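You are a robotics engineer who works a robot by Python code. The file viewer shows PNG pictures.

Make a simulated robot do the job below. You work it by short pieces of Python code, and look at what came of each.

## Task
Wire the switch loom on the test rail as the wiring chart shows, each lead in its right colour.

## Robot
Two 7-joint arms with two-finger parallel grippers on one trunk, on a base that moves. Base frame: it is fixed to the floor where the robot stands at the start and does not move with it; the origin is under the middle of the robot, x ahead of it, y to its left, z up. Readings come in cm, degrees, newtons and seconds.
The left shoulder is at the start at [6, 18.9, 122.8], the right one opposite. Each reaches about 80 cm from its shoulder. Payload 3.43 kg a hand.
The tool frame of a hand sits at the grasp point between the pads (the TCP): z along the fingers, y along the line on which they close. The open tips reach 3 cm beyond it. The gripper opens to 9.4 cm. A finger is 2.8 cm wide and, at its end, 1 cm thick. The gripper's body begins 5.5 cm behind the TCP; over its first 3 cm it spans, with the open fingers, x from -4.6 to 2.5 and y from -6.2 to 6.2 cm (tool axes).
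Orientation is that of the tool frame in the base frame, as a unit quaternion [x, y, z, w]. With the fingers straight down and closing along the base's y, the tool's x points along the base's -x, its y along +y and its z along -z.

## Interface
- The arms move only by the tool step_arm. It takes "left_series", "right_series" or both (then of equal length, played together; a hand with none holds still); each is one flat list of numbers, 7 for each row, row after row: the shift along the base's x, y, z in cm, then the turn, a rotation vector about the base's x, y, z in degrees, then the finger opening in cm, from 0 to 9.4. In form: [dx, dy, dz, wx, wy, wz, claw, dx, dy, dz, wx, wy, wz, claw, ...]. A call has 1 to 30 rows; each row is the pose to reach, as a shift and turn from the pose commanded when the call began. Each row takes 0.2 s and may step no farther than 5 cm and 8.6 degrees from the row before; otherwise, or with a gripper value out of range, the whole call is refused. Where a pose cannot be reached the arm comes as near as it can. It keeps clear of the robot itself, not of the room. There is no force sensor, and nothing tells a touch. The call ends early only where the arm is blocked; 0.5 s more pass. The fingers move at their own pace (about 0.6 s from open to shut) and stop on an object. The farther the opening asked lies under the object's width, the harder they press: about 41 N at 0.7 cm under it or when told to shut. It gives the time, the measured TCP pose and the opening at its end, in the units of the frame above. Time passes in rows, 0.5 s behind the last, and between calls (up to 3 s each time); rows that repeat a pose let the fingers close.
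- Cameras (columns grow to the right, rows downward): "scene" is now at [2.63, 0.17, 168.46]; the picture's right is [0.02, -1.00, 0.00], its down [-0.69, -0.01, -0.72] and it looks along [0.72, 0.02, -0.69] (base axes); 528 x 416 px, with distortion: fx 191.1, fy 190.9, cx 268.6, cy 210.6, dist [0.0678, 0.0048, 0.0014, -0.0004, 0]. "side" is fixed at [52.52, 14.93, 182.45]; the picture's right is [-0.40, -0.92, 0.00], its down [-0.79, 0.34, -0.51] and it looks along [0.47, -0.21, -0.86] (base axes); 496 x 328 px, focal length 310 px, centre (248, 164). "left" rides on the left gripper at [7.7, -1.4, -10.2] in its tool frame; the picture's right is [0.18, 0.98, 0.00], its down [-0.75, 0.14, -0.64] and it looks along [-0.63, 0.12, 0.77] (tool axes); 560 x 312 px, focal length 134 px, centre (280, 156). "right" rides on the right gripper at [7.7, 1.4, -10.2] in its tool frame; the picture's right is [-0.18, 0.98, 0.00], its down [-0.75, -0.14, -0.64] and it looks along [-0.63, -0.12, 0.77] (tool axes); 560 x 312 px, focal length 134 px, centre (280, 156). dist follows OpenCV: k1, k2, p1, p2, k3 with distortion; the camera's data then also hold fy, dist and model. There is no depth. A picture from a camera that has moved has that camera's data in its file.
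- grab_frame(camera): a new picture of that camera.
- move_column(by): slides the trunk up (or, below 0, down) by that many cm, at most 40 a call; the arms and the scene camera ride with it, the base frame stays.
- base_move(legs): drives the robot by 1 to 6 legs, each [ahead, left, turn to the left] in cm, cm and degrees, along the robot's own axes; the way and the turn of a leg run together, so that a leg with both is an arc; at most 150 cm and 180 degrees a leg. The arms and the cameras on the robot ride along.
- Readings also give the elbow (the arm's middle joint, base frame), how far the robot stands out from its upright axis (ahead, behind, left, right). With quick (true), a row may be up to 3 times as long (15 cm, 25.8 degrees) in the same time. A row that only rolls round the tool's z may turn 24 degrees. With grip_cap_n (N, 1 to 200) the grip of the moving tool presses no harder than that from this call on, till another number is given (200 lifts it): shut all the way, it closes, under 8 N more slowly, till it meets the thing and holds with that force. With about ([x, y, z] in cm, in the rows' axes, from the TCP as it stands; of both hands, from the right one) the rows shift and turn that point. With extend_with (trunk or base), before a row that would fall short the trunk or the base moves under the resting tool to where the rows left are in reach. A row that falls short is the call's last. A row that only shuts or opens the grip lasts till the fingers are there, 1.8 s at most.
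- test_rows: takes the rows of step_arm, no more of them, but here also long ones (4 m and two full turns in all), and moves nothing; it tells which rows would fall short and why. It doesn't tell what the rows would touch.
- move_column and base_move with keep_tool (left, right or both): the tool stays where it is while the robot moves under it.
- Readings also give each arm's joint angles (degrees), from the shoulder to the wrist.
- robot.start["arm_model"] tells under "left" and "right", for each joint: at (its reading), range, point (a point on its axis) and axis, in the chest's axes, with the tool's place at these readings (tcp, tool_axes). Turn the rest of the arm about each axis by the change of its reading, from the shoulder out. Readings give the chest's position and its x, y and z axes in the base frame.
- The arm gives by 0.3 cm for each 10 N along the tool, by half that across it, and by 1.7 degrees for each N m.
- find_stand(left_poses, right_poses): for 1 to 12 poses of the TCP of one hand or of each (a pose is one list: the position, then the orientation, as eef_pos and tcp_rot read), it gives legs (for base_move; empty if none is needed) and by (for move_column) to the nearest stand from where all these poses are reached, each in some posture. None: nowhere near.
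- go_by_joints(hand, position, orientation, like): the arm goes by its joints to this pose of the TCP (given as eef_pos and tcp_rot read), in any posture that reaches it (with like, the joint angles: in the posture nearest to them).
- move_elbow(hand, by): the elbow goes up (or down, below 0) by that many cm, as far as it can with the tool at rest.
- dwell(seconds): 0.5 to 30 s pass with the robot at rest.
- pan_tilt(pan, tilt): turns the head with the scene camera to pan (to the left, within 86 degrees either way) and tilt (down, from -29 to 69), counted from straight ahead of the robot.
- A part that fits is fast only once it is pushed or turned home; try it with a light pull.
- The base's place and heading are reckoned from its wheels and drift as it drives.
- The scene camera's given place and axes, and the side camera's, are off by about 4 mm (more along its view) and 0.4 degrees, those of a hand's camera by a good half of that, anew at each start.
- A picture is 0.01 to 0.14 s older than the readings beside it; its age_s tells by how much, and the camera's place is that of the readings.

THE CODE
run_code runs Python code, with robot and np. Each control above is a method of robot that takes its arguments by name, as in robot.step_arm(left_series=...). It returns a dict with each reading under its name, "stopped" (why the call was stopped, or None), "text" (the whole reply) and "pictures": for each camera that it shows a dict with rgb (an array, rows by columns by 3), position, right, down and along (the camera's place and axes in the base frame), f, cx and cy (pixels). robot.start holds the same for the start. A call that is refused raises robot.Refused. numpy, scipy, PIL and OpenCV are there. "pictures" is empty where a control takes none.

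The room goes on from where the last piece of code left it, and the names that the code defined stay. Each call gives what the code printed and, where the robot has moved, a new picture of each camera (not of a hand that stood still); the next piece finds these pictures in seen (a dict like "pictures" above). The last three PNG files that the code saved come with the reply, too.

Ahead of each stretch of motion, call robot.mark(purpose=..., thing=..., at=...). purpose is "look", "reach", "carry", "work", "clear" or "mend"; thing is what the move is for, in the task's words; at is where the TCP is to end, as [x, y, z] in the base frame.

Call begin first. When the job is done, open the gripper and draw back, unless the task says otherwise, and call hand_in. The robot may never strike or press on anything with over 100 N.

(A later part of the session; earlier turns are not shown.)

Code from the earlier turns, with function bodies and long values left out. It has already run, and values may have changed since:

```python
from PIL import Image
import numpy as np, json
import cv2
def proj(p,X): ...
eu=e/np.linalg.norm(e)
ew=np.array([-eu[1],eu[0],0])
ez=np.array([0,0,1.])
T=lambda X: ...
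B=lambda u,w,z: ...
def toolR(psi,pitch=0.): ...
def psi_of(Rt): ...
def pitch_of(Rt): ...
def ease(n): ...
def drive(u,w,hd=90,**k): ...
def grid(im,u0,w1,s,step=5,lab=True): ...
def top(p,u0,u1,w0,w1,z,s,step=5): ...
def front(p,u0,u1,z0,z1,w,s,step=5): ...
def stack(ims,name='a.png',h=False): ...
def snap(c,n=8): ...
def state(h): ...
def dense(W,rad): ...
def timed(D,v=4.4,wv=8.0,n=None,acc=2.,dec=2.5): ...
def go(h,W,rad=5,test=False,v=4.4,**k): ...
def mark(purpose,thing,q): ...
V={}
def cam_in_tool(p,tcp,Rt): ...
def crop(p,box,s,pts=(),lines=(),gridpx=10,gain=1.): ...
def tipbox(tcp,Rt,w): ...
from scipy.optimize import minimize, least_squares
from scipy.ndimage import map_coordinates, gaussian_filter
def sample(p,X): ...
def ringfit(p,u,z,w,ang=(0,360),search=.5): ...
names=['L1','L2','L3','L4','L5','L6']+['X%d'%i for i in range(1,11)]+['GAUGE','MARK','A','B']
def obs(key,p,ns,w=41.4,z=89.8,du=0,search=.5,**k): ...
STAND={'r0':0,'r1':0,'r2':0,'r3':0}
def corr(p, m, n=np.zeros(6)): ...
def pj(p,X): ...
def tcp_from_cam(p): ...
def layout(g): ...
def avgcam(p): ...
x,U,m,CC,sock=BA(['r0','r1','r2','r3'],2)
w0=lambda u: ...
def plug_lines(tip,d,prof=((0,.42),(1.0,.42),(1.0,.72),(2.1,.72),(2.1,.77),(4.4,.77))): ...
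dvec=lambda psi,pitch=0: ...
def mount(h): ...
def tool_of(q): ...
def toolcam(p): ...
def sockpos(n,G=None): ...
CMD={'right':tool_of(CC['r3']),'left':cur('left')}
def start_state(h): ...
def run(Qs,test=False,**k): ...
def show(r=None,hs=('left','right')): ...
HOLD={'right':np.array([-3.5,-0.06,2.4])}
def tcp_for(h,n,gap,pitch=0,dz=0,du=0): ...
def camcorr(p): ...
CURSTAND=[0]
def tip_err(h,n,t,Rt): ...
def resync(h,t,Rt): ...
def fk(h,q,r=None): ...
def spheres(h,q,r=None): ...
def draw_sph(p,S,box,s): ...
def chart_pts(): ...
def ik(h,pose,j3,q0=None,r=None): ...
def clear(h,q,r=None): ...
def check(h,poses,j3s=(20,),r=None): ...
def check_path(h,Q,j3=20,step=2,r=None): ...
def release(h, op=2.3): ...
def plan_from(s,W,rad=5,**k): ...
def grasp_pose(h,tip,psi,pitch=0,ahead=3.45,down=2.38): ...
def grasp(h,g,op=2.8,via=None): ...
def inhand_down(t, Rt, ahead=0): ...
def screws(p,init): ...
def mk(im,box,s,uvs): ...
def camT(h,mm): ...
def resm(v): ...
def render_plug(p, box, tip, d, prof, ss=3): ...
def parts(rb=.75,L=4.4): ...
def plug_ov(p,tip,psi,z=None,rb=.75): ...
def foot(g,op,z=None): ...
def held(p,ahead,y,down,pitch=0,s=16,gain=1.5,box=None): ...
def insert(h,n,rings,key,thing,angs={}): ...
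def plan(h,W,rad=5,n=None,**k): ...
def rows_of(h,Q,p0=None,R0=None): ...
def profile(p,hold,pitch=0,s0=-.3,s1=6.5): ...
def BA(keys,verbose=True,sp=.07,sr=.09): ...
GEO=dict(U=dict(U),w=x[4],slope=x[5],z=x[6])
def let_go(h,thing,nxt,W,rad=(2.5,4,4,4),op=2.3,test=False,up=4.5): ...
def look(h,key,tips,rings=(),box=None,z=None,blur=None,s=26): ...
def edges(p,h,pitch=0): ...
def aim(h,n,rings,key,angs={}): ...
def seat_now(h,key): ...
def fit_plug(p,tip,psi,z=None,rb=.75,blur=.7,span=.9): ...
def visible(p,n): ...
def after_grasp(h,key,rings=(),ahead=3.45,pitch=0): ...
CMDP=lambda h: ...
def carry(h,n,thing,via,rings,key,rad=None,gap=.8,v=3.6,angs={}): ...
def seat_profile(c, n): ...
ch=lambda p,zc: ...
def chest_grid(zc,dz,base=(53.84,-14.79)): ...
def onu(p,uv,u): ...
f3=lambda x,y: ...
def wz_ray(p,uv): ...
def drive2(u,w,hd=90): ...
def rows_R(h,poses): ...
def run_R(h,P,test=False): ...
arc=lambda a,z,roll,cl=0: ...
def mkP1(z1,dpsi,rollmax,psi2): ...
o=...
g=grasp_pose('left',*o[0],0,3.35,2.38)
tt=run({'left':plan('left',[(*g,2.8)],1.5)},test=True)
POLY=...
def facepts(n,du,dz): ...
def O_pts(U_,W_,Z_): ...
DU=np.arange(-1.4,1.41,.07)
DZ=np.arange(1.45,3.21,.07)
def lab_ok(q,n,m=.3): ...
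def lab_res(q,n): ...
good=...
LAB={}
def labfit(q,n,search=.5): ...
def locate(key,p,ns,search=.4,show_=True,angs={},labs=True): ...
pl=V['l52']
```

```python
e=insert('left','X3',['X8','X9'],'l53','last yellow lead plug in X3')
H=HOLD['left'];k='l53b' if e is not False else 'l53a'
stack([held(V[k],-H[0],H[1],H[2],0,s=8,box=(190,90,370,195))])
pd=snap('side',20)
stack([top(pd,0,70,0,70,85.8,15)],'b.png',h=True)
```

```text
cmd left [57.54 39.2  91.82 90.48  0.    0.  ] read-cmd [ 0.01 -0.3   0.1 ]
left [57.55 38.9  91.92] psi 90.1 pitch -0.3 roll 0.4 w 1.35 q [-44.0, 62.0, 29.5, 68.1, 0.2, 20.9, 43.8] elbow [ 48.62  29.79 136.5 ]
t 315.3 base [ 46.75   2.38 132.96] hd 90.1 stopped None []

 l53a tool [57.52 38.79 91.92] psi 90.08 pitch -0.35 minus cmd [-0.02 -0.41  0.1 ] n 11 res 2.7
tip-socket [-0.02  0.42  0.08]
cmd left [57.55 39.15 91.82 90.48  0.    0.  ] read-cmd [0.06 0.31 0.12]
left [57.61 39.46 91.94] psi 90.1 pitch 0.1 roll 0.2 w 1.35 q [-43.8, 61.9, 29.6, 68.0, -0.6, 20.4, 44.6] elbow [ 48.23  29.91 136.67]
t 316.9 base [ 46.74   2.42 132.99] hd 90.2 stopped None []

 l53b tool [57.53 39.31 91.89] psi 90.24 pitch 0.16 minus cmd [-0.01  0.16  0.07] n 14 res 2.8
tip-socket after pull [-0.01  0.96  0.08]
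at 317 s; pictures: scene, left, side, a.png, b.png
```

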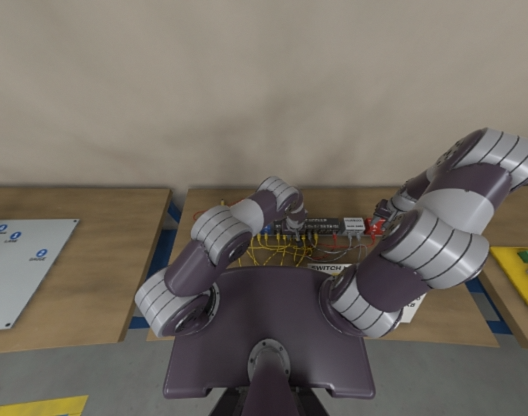

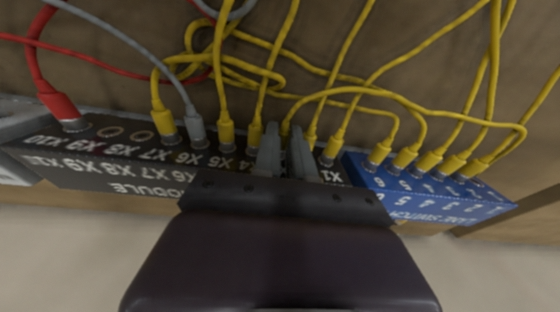

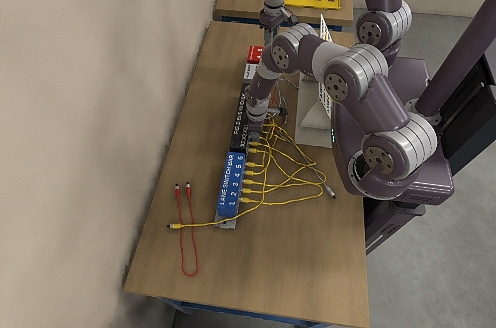

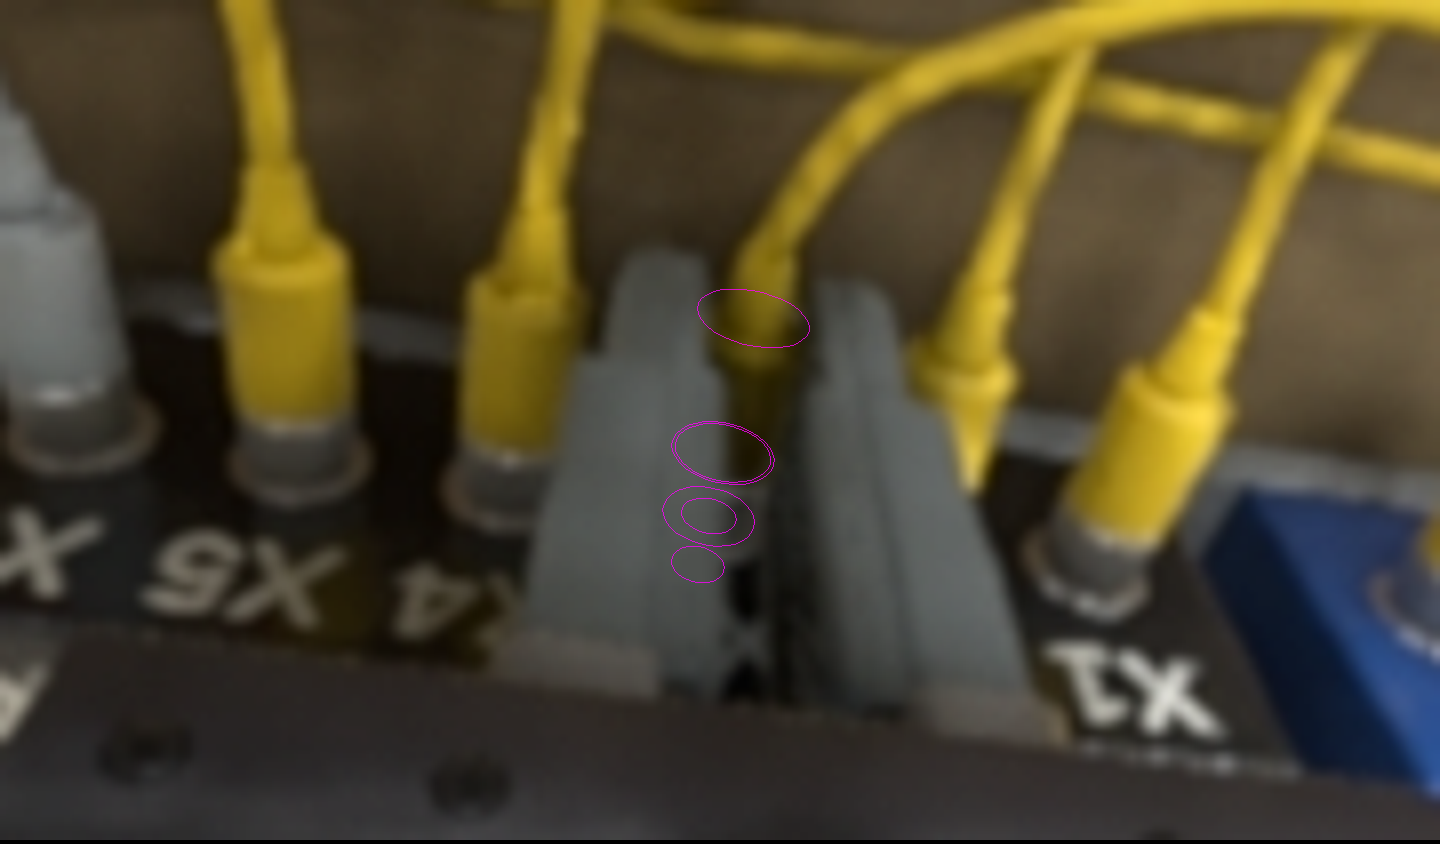

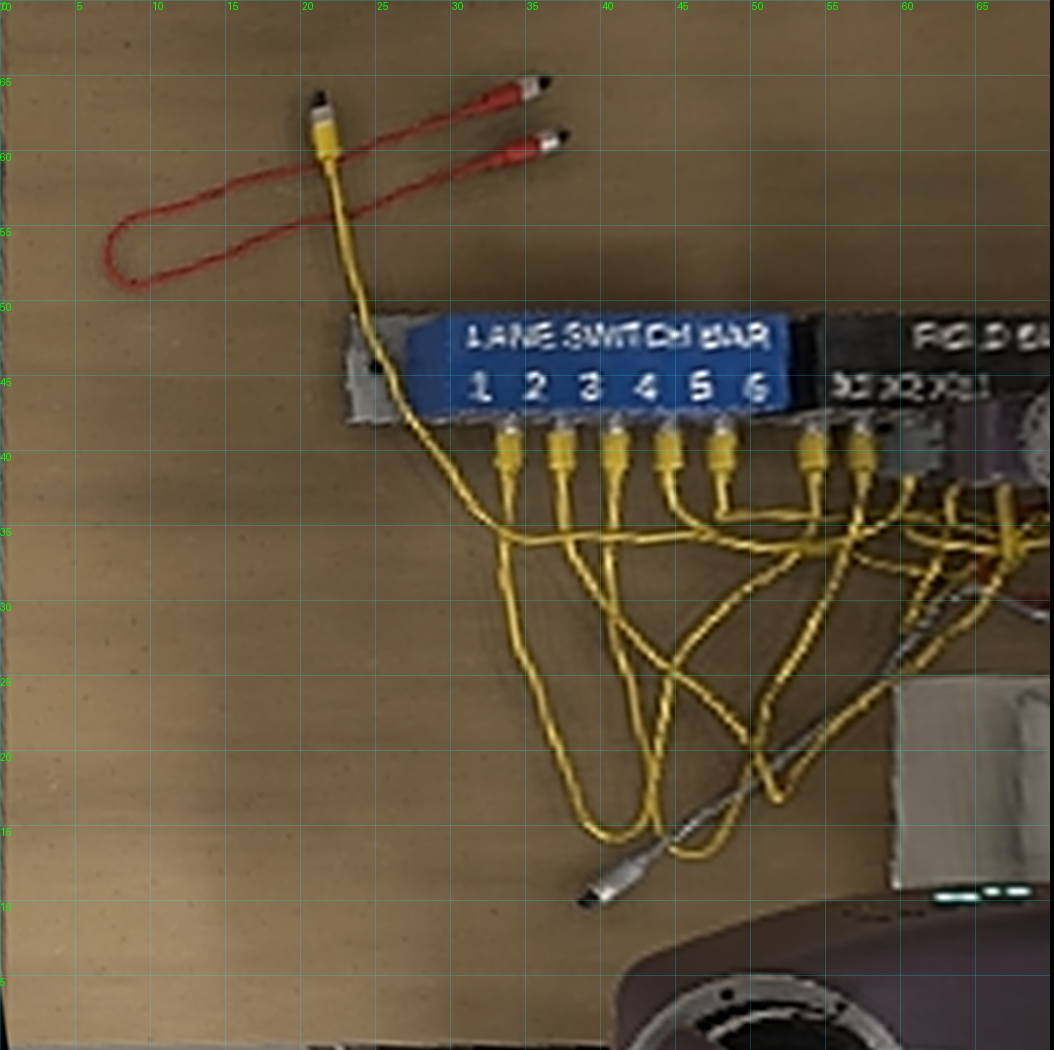

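```python
seat_now('left','l53b')
r=let_go('left','last yellow lead plug in X3','last yellow lead second plug',[(52,42,101,91,0,2.3),(25,57,101,97,0,2.8),(21.4,59.3,95.5,98,0,2.8)],rad=(2.5,4,3),op=2.05,up=5.5)
if not r['stopped']:
    o=look('left','l54',[((20.8,63.5),98)])
```

```text
clear/err [(10.1, 23, 0.0), (12.1, 23, 0.0), (23.4, 23, 0.0), (35.3, 23, 0.0), (35.8, 12, 0.0), (35.6, 12, 0.0)]
14 rows
cmd left [57.53 39.31 91.89 90.48  0.    2.05] read-cmd [-0.12  0.06  0.02]
left [57.42 39.37 91.91] psi 90.1 pitch 0.2 roll 0.3 w 2.07 q [-43.7, 61.9, 29.6, 68.1, -0.6, 20.5, 44.5] elbow [ 48.3   30.13 136.6 ]
t 317.9 base [ 46.75   2.38 133.01] hd 90.1 stopped None []
cmd left [21.4 59.3 95.5 98.   0.   2.8] read-cmd [-0.04  0.29 -0.04]
left [21.36 59.59 95.46] psi 97.9 pitch -0.1 roll 0.1 w 2.76 q [7.4, 73.0, 16.3, 50.1, -0.2, 40.5, 0.7] elbow [ 23.94  38.96 134.37]
t 321.2 base [ 46.75   2.39 132.99] hd 90.1 stopped None []
tool [21.35 59.61 95.42] minus cmd [-0.05  0.31 -0.08]
plug tip [20.68 63.39] psi 100.2 cost 0.192
at 321 s; pictures: scene, left, side, a.png
```

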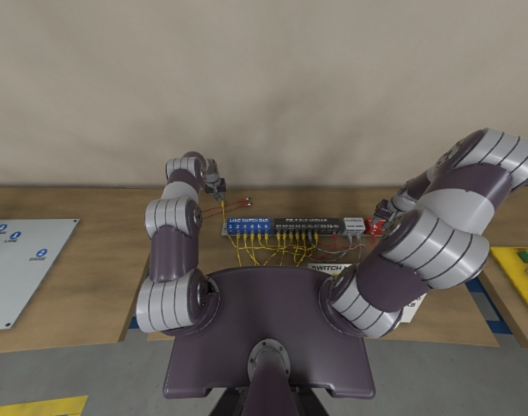

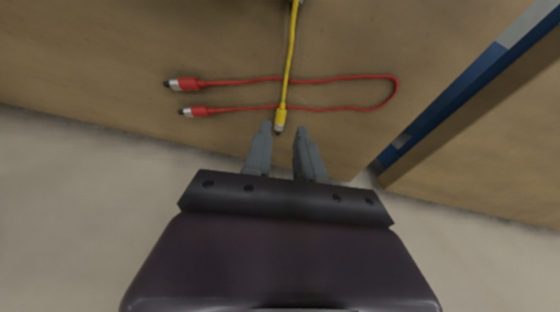

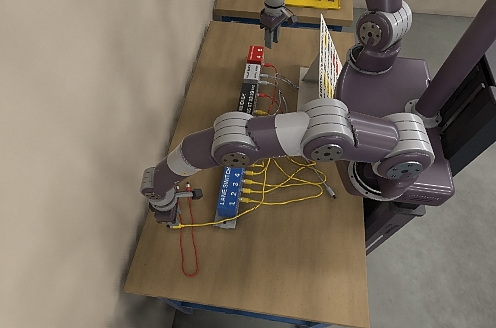

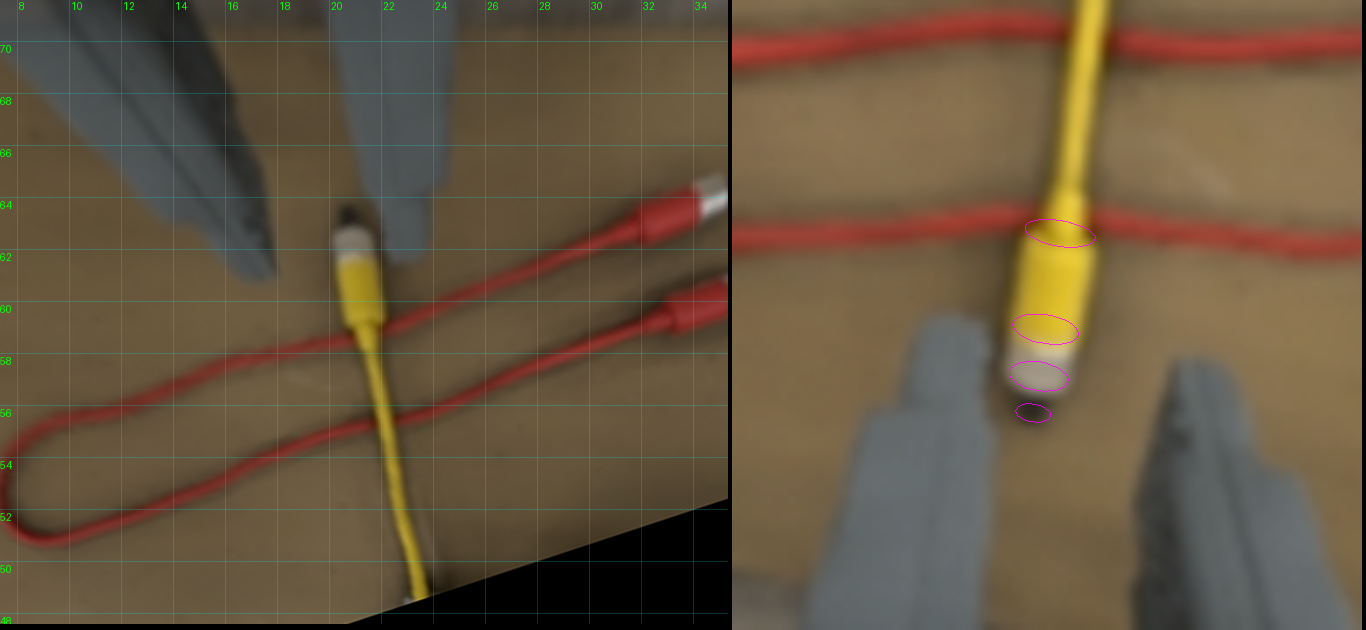

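```python
g=grasp_pose('left',*o[0],0,3.25,2.38);g1=grasp_pose('left',*o[0],0,2.6,2.42);print(g,g1)
Q=plan('left',[(g1[0],g1[1],g1[2]+2.5,g1[3],0,2.5),(*g1,2.4)],1.5,v=3.0)
Q=np.vstack([Q,np.r_[g,2.4],np.r_[g,2.4],np.r_[g,0]])
tt=run({'left':Q},test=True)
if 'every row' in tt['text']:
    mark('reach','last yellow lead second plug',g);r=run({'left':Q})
    after_grasp('left','l55',ahead=3.25)
    H=HOLD['left'];stack([held(V['l55'],-H[0],H[1],H[2],0,s=8,box=(190,90,370,195))])
```

```text
[ 21.28  60.19  88.19 100.21   0.  ] [ 21.17  60.83  88.23 100.21   0.  ]
TEST every row is in reach
cmd left [ 21.28  60.19  88.19 100.21   0.     0.  ] read-cmd [0.06 0.05 0.18]
left [21.35 60.24 88.37] psi 100.0 pitch 0.2 roll 0.0 w 1.37 q [7.4, 90.6, 10.2, 36.3, -0.1, 42.7, 2.5] elbow [ 23.83  38.88 126.74]
t 323.3 base [ 46.75   2.39 132.99] hd 90.1 stopped None []
tool [21.31 60.23 88.37] minus cmd [0.03 0.03 0.17]
down 2.4795039907649707
edges: nut/body 2.52 rear 4.38
at 323 s; pictures: scene, left, side, a.png
```

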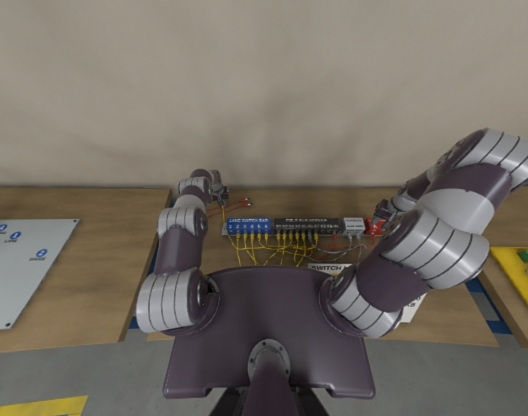

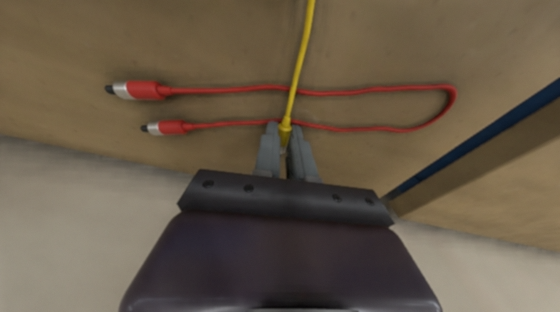

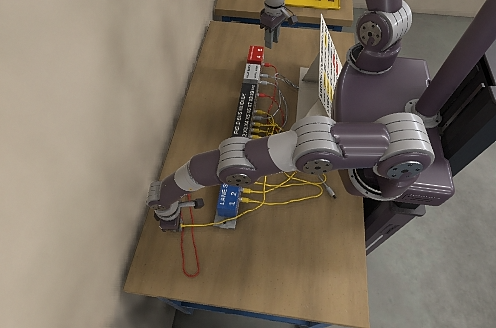

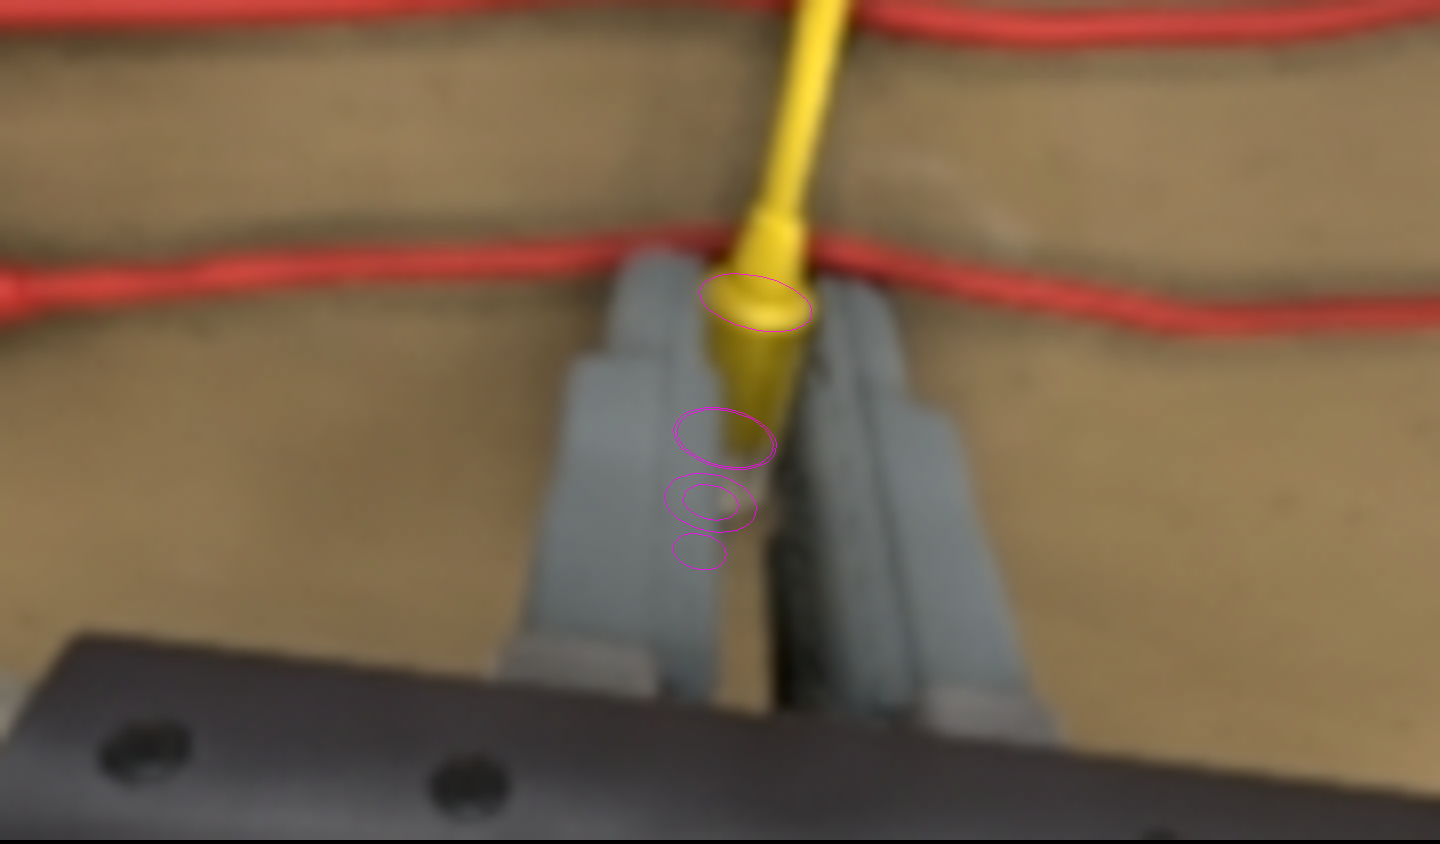

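```python
HOLD['left']=np.array([-3.05,0.03,2.5])
res=carry('left','L1','last yellow lead second plug to L1',[(21.5,55,101,98,0,0),(24,34,105,92,0,0)],['X8','X9'],'l56',rad=[5,5,1.2],v=3.8)
pl=V['l56'];Image.fromarray(pl['rgb']).resize((1400,780),Image.LANCZOS).save('b.png')
```

```text
15 rows
clear/err [(33.6, 12, 0.0), (37.2, 12, 0.0), (36.6, 23, 0.0), (32.2, 23, 0.01), (28.9, 23, 0.0), (29.3, 23, 0.0)]
TEST every row is in reach
cmd left [28.56 37.68 91.96 90.48  0.    0.  ] read-cmd [ 0.06 -0.13 -0.  ]
left [28.62 37.56 91.96] psi 90.4 pitch 0.1 roll 0.2 w 1.36 q [-1.5, 36.3, 64.1, 77.7, -6.9, 1.8, 8.8] elbow [ 28.41  32.81 139.82]
t 326.8 base [ 46.75   2.39 133.11] hd 90.1 stopped None []
 lab L5 [-0.42  0.14] 0.94; lab L6 [-0.52  0.16] 0.96;
 l56 tool [28.77 37.26 92.11] psi 90.40 pitch 0.08 minus cmd [ 0.21 -0.42  0.15] n 2 res 0.3
tip-socket [ 0.21 -1.22  0.15]
edges: nut/body 2.39 rear 4.17
at 327 s; pictures: scene, left, side, a.png, b.png
```

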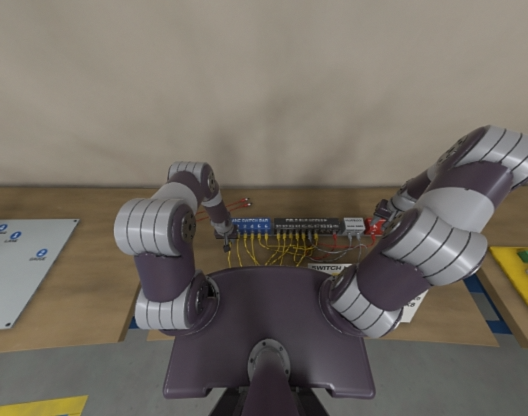

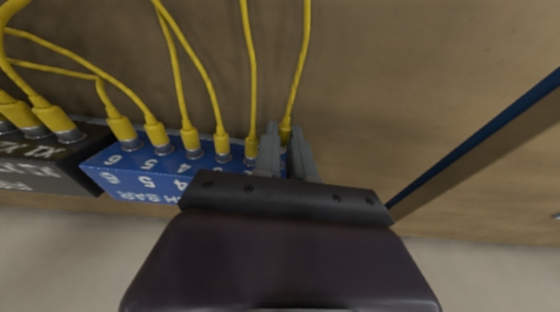

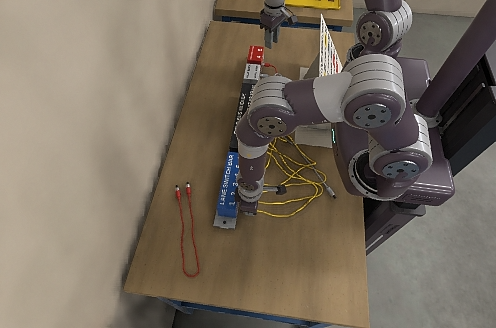

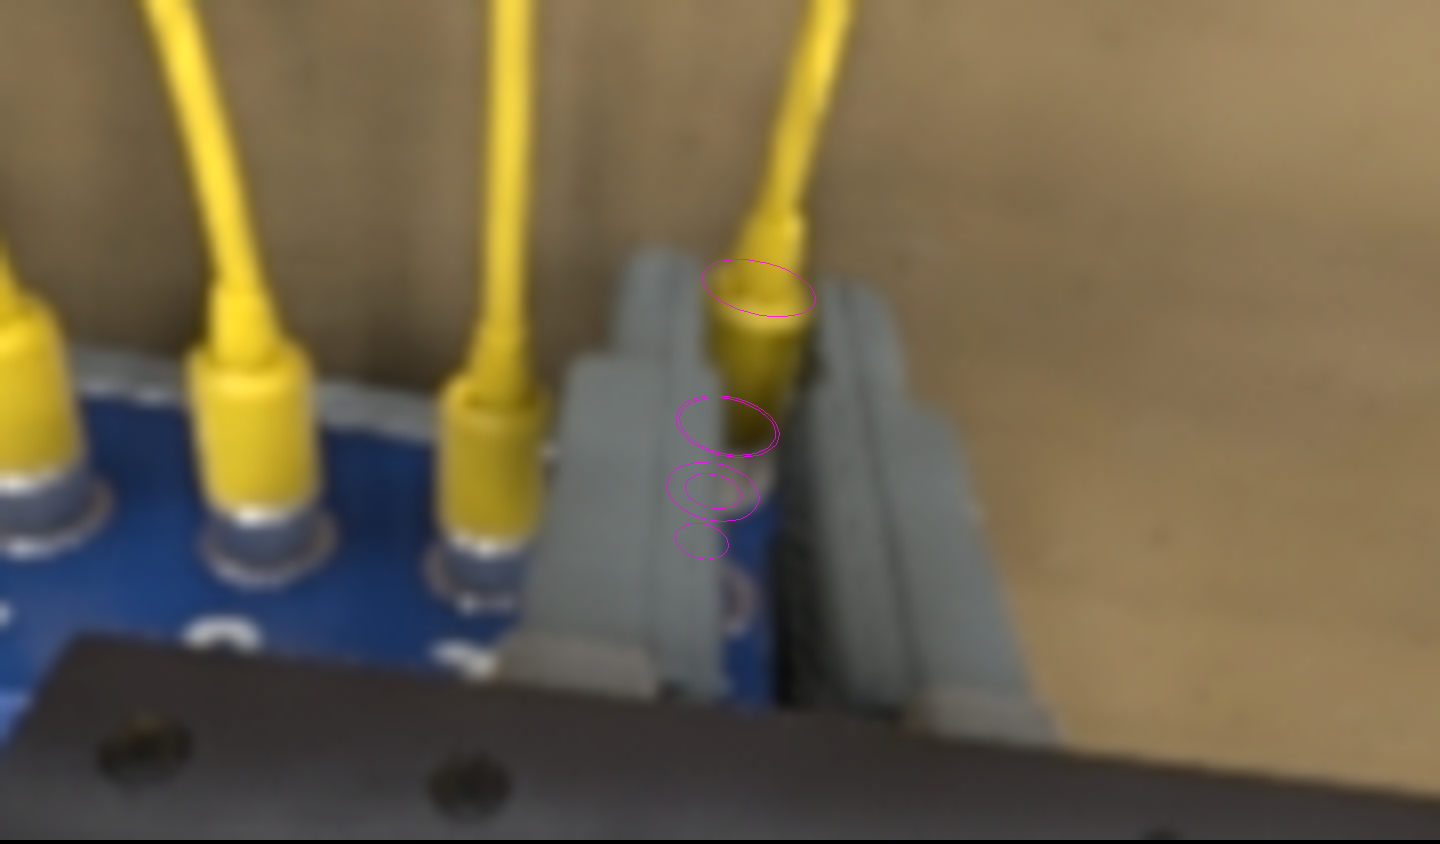

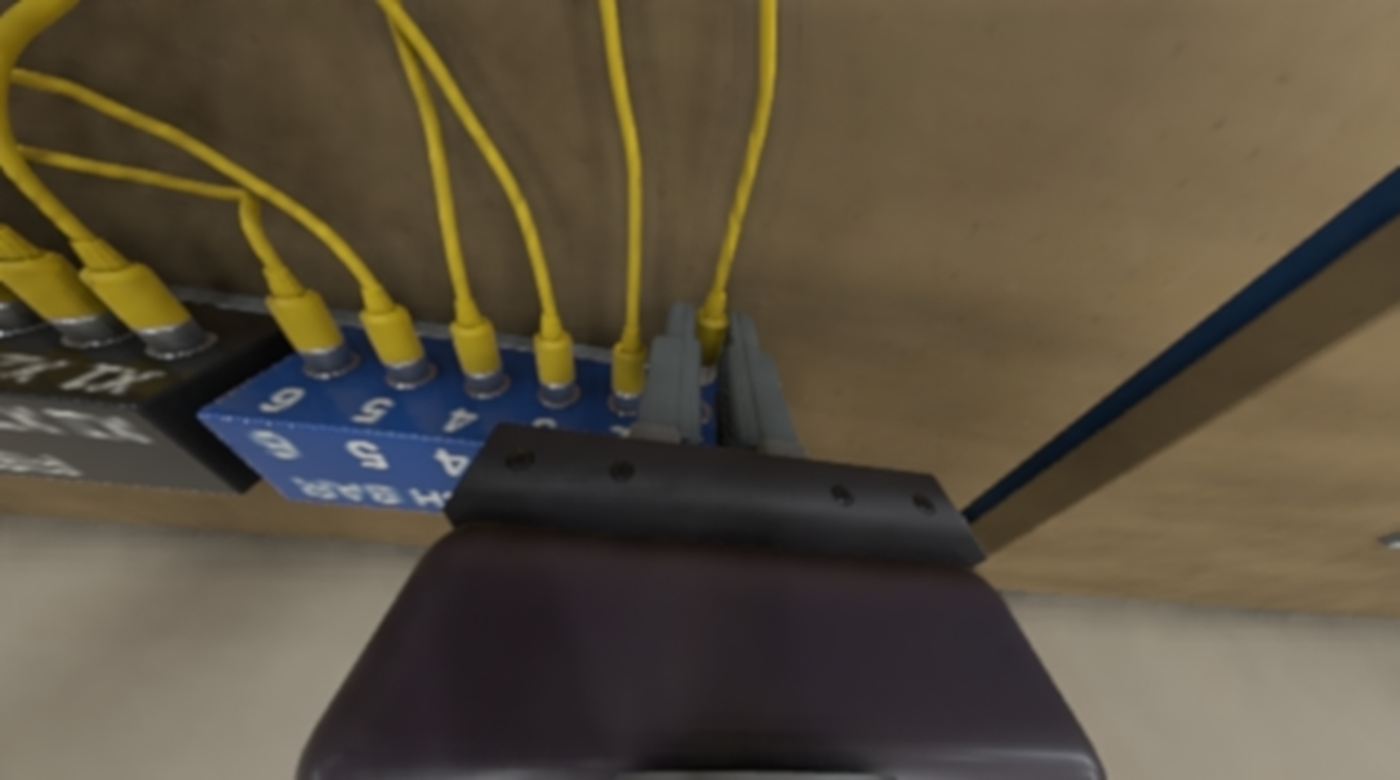

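```python
for k,ns in (('l12',['L5','L6']),('l53b',['X4','X5','X6','X1']),('l56',['L2','L3','L4','L5','L6'])):
    q=CC[k]
    for n in ns:
        s=T(sockpos(n));xx,c=ringfit(q,s[0],s[2],s[1],search=.4,ang=(-10,190));print(k,n,xx-s[[0,2]],round(c,2))
stack([front(CC['l12'],34,56,86,94,41.6,50,1),front(CC['l56'],34-10.2,56-10.2,86,94,41.5,50,1)])
```

```text
l12 L5 [0.19 0.52] 0.61
l12 L6 [-0.05  0.34] 0.33
l53b X4 [0.48 0.5 ] 0.73
l53b X5 [-0.1   0.58] 0.57
l53b X6 [-0.04  0.22] 0.64
l53b X1 [-0.06  0.71] 0.52
l56 L2 [0.49 0.47] 0.64
l56 L3 [0.01 0.48] 0.37
l56 L4 [-0.05  0.45] 0.32
l56 L5 [-0.01  0.45] 0.35
l56 L6 [-0.08  0.44] 0.34
at 327 s; pictures: a.png
```

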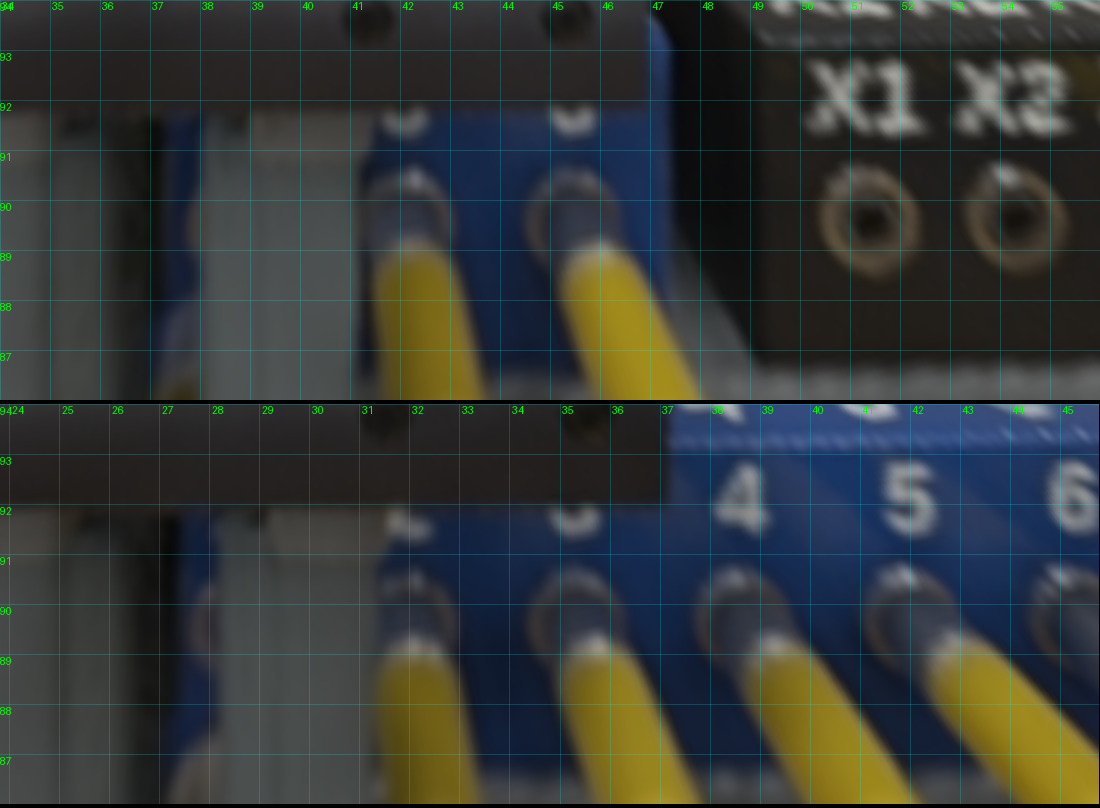

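```python
HOLD['left']=np.array([-3.02,0.03,2.5])
e=insert('left','L1',[],'l57','last yellow lead plug in L1')
H=HOLD['left'];k='l57b' if e is not False else 'l57a'
stack([held(V[k],-H[0],H[1],H[2],0,s=8,box=(190,90,370,195))])
pd=snap('side',20)
stack([top(pd,0,70,0,70,85.8,15)],'b.png',h=True)
```

```text
cmd left [28.55 39.36 91.96 90.48  0.    0.  ] read-cmd [-0.23 -0.7  -0.05]
left [28.32 38.66 91.91] psi 90.6 pitch -1.0 roll 0.3 w 1.36 q [-0.7, 40.4, 58.9, 76.9, -2.7, 5.0, 3.8] elbow [ 28.44  33.86 139.24]
t 328.1 base [ 46.75   2.37 133.08] hd 90.2 stopped None []

 l57a tool [28.36 38.36 92.04] psi 90.51 pitch -1.08 minus cmd [-0.19 -1.    0.07] n 3 res 0.8
tip-socket [-0.22 -0.2   0.01]
NOT ENTERED
at 328 s; pictures: scene, left, side, a.png, b.png
```

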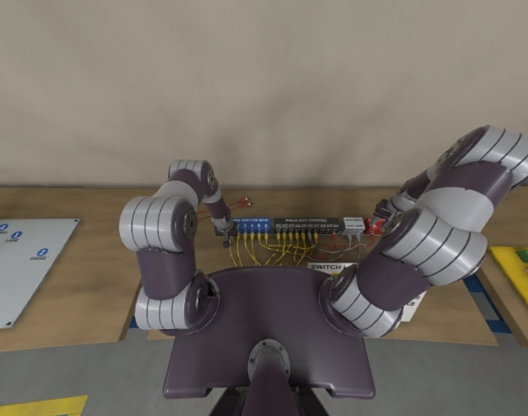

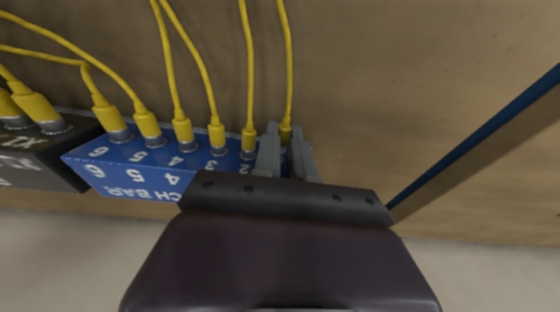

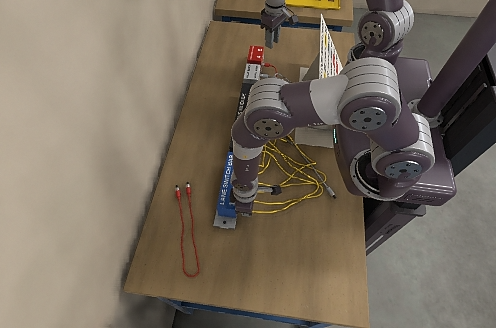

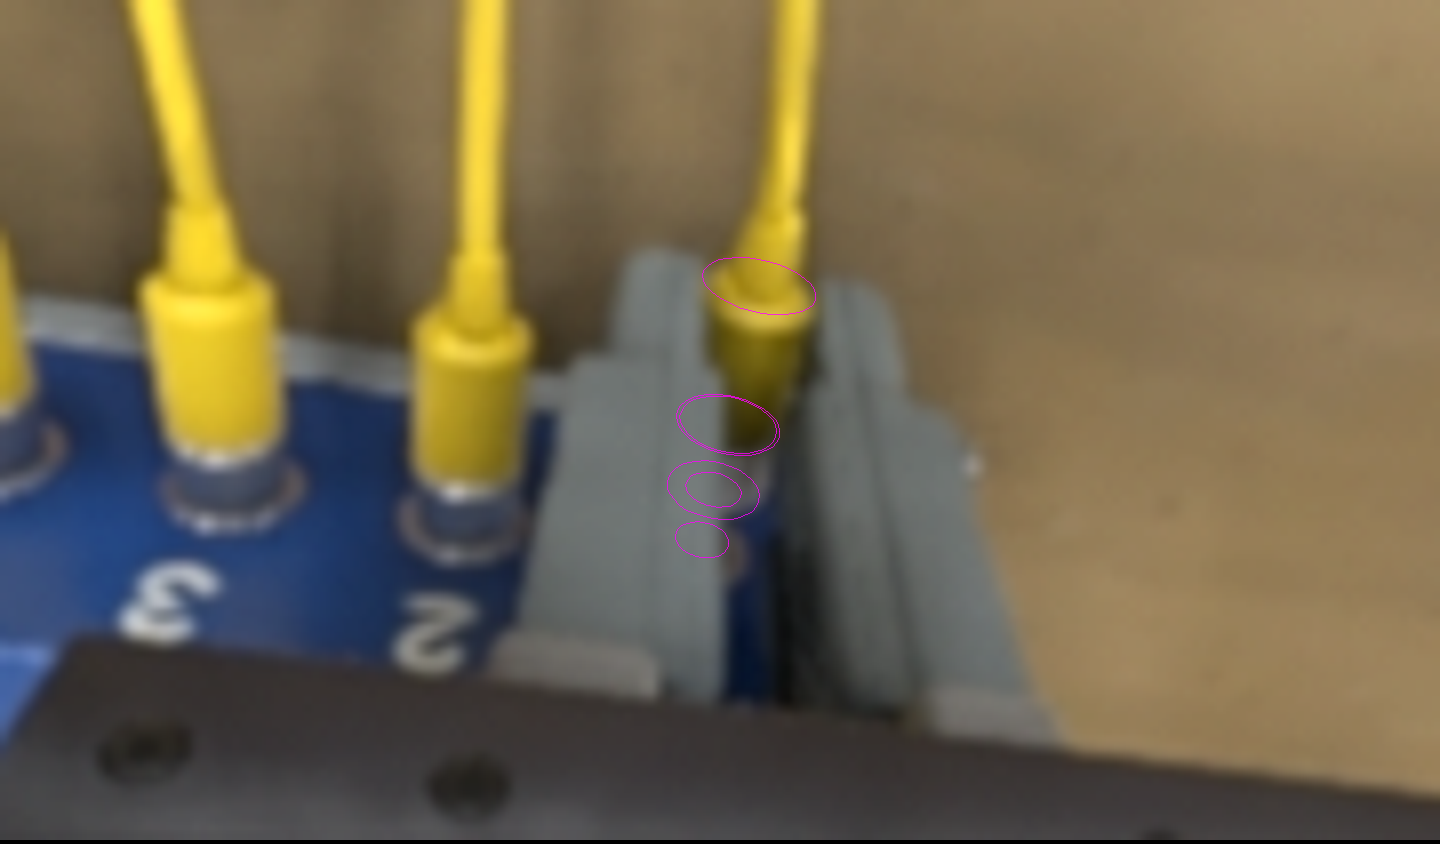

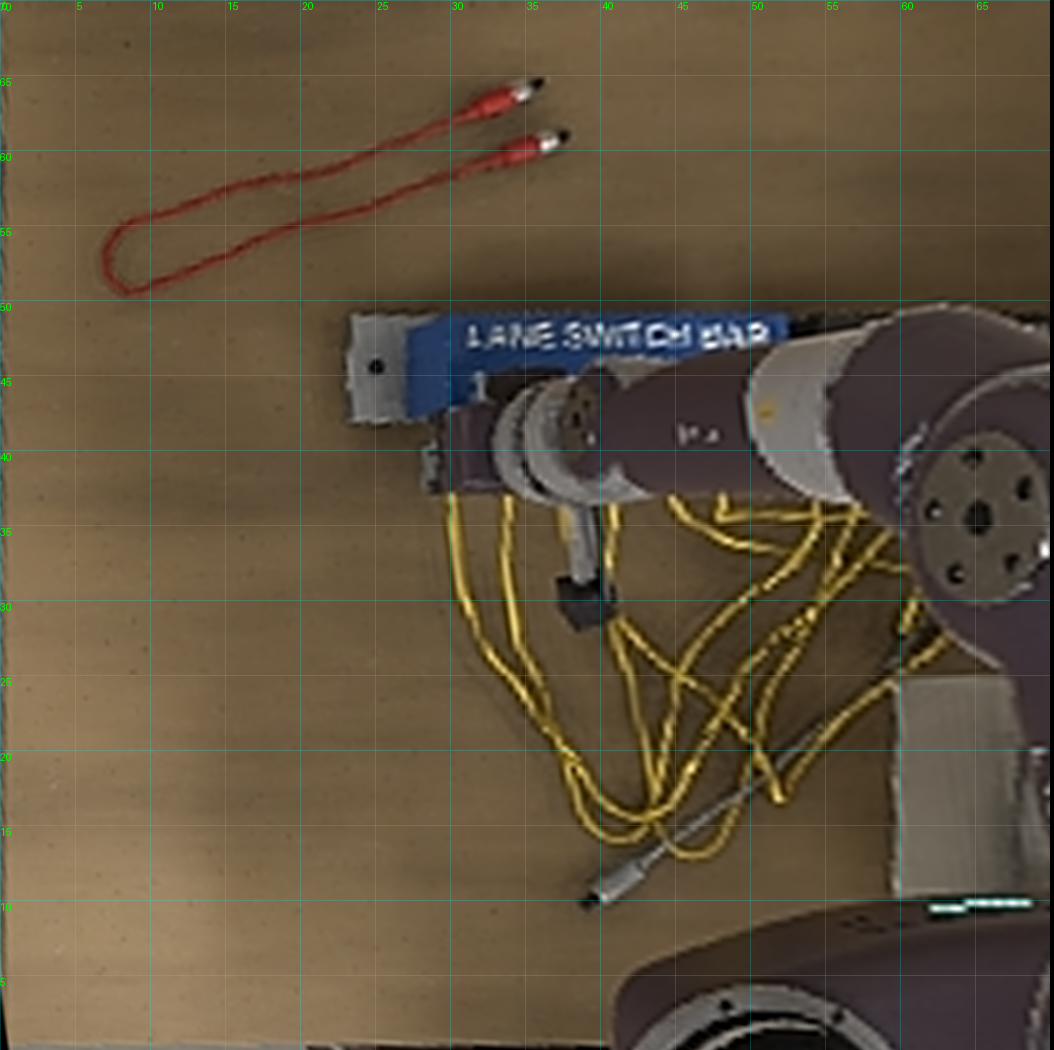

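```python
q=tcp_for('left','L1',.6,0)+[.19,0,0,0,0]
mark('mend','last yellow lead plug in L1',q)
r=run({'left':np.array([np.r_[tcp_for('left','L1',-.1,0),0],np.r_[q,0]])})
t,Rt=locate('l58',snap('left',12),[]);print(tip_err('left','L1',t,Rt));edges(V['l58'],'left',0)
q_=CC['l58']
for n in ['L3','L4','L5','L6']:
    s=T(sockpos(n));xx,c=ringfit(q_,s[0],s[2],s[1],search=.4,ang=(-10,190));print(n,xx-s[[0,2]],round(c,2))
stack([front(CC['l12'],34,56,86,94,41.6,50,1),front(CC['l58'],34-10.2,56-10.2,86,94,41.5,50,1)])
```

```text
cmd left [28.75 37.91 91.96 90.48  0.    0.  ] read-cmd [-0.34  0.17 -0.06]
left [28.42 38.09 91.9 ] psi 90.5 pitch 0.0 roll 0.3 w 1.36 q [-0.9, 38.2, 61.6, 77.8, -5.0, 2.2, 6.3] elbow [ 28.09  33.52 139.36]
t 329.1 base [ 46.75   2.41 133.12] hd 90.1 stopped None []
 lab L4 [-0.19  0.1 ] 0.97; lab L5 [-0.25  0.07] 0.94; lab L6 [-0.31  0.09] 0.96;
 l58 tool [28.46 37.96 92.  ] psi 90.49 pitch 0.05 minus cmd [-0.29  0.05  0.03] n 3 res 0.5
[-0.11 -0.55  0.04]
edges: nut/body 2.34 rear 4.14
L3 [-0.02  0.43] 0.37
L4 [-0.03  0.45] 0.29
L5 [-0.03  0.43] 0.34
L6 [-0.07  0.44] 0.31
at 329 s; pictures: scene, left, side, a.png
```

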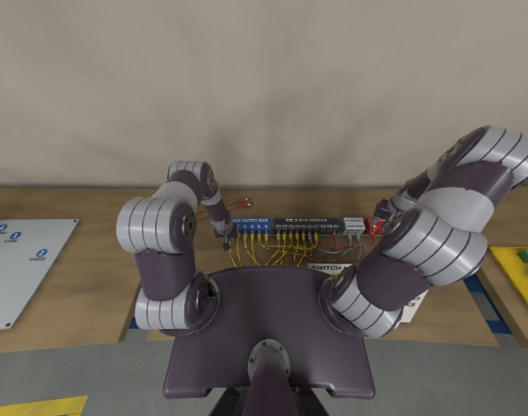

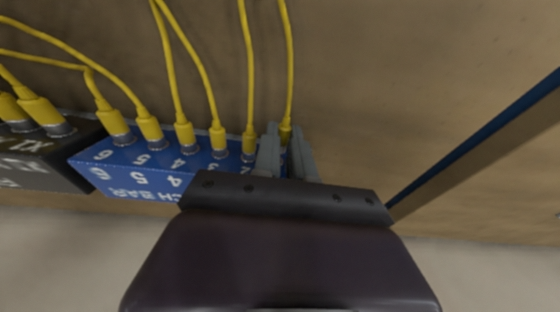

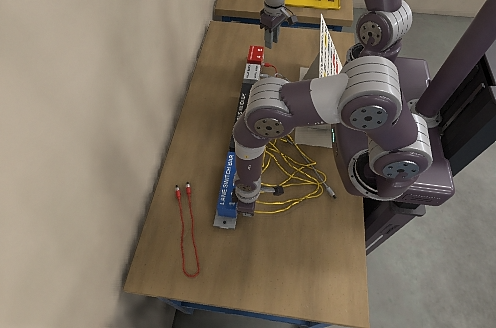

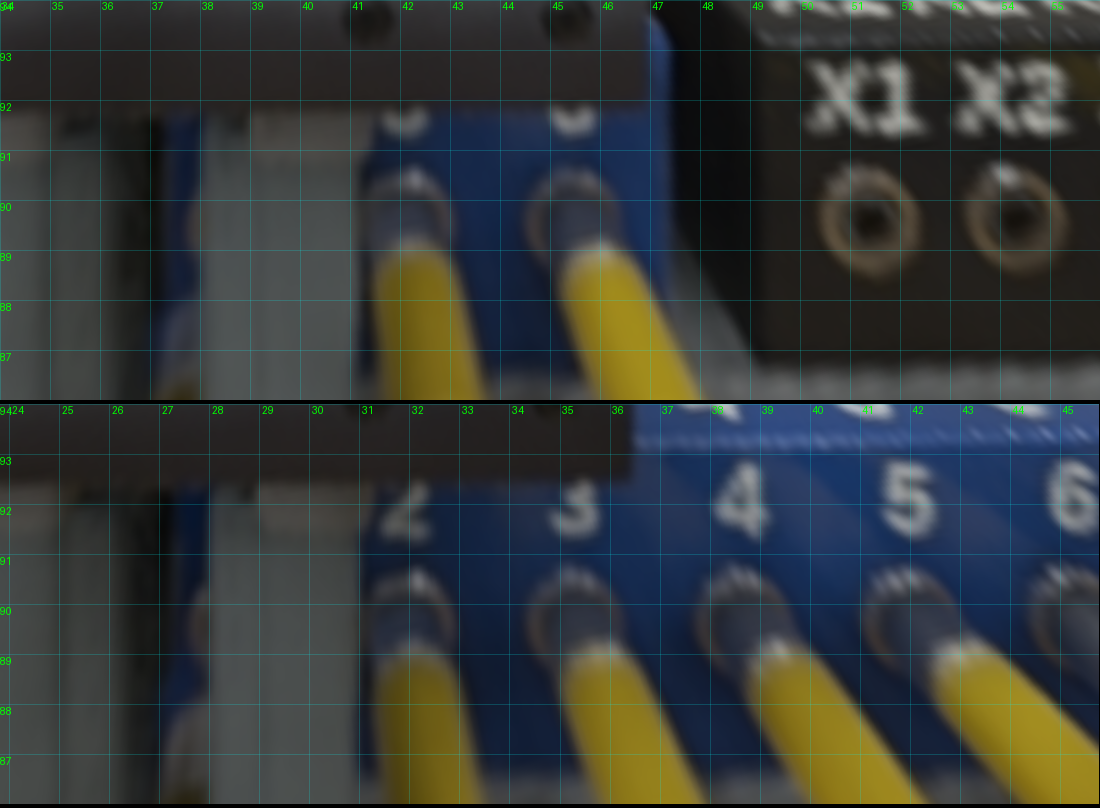

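```python
resync('left',t,Rt);HOLD['left']=np.array([-3.0,0.03,2.54])
e=insert('left','L1',[],'l59','last yellow lead plug in L1')
H=HOLD['left'];k='l59b' if e is not False else 'l59a'
stack([held(V[k],-H[0],H[1],H[2],0,s=8,box=(190,90,370,195))])
```

```text
cmd left [28.55 39.38 92.   90.48  0.    0.  ] read-cmd [-0.05 -0.71  0.05]
left [28.5  38.68 92.05] psi 90.6 pitch -1.0 roll 0.3 w 1.36 q [-1.2, 40.2, 59.2, 76.7, -2.6, 5.0, 4.2] elbow [ 28.45  33.9  139.46]
t 330.4 base [ 46.75   2.37 132.98] hd 90.2 stopped None []

 l59a tool [28.61 38.38 92.02] psi 90.53 pitch -1.03 minus cmd [ 0.06 -1.    0.02] n 3 res 0.3
tip-socket [ 0.04 -0.2  -0.04]
NOT ENTERED
at 330 s; pictures: scene, left, side, a.png
```

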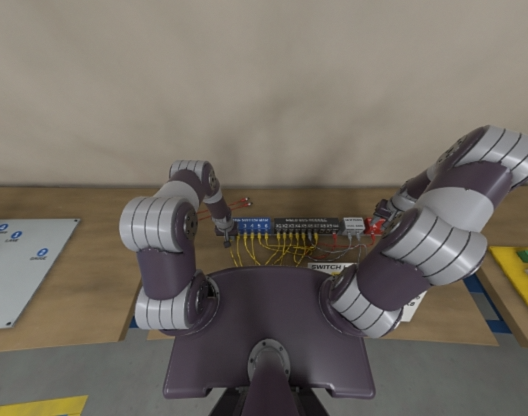

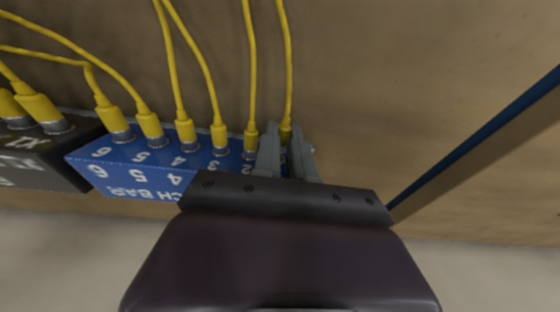

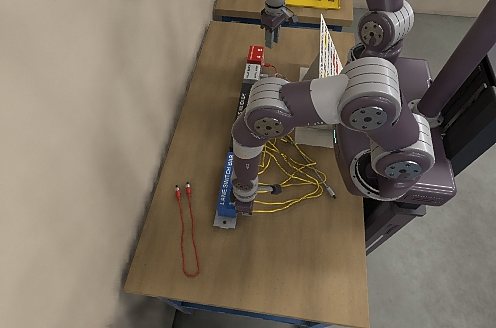

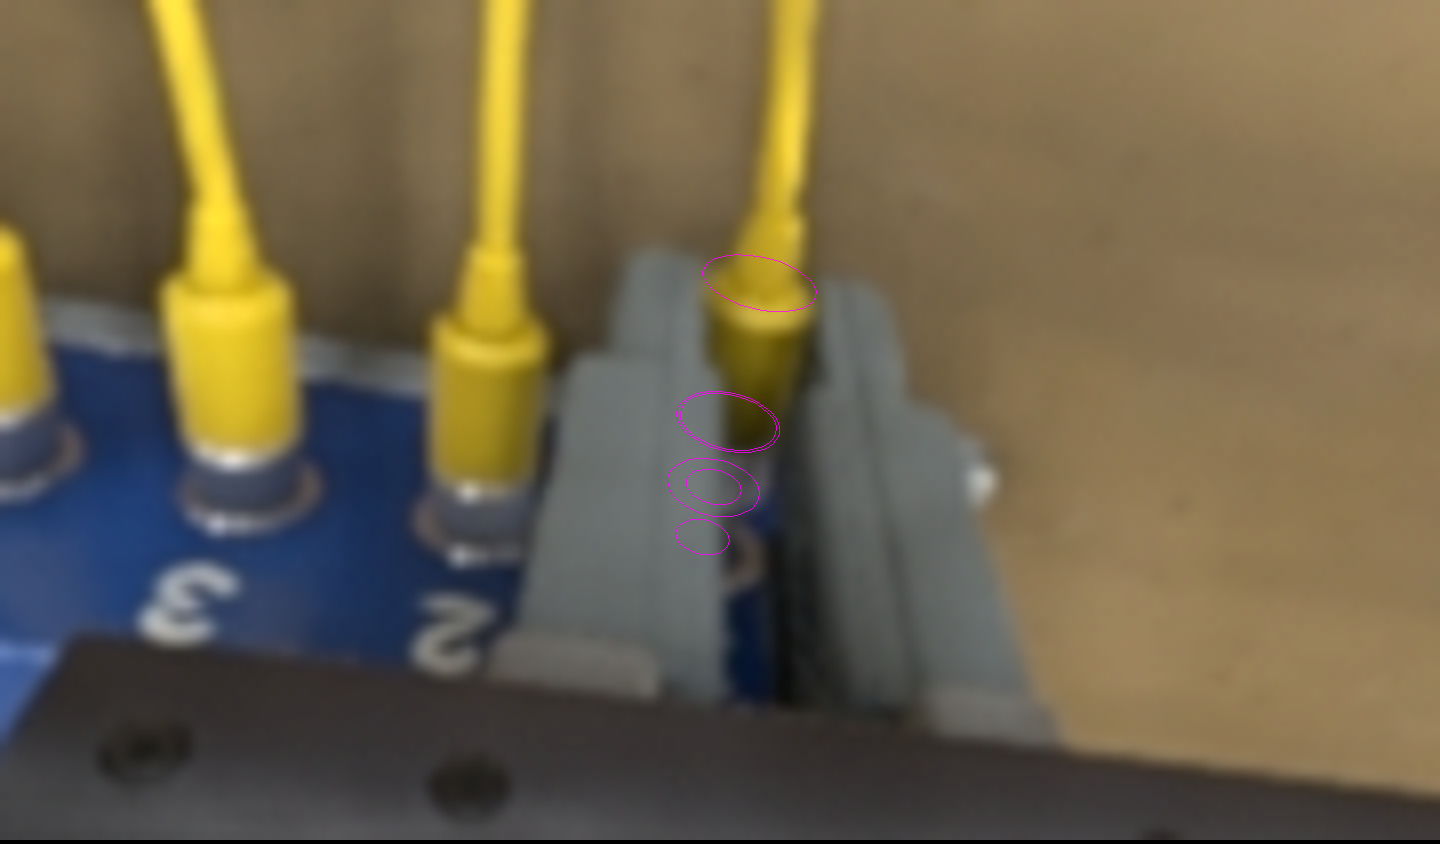

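```python
HOLD['left']=np.array([-3.14,0.03,2.73])
q=tcp_for('left','L1',.45,0)
mark('mend','last yellow lead plug in L1',q)
r=run({'left':np.array([np.r_[q+[0,.45,-.1,0,0],0],np.r_[q,0]])})
t,Rt=locate('l60',snap('left',12),[]);print(tip_err('left','L1',t,Rt));edges(V['l60'],'left',0)
```

```text
cmd left [28.56 37.94 92.19 90.48  0.    0.  ] read-cmd [-0.1   0.22 -0.04]
left [28.46 38.16 92.15] psi 90.4 pitch 0.1 roll 0.4 w 1.36 q [-1.2, 37.7, 61.7, 77.9, -5.0, 2.5, 6.7] elbow [ 28.15  33.48 139.56]
t 331.3 base [ 46.75   2.41 133.01] hd 90.1 stopped None []
 lab L4 [-0.23  0.04] 0.97; lab L5 [-0.24  0.02] 0.94; lab L6 [-0.28 -0.  ] 0.95;
 l60 tool [28.66 38.02 92.25] psi 90.35 pitch 0.09 minus cmd [0.09 0.08 0.06] n 3 res 0.6
[ 0.09 -0.37  0.06]
edges: nut/body 2.34 rear 4.13
at 331 s; pictures: scene, left, side
```

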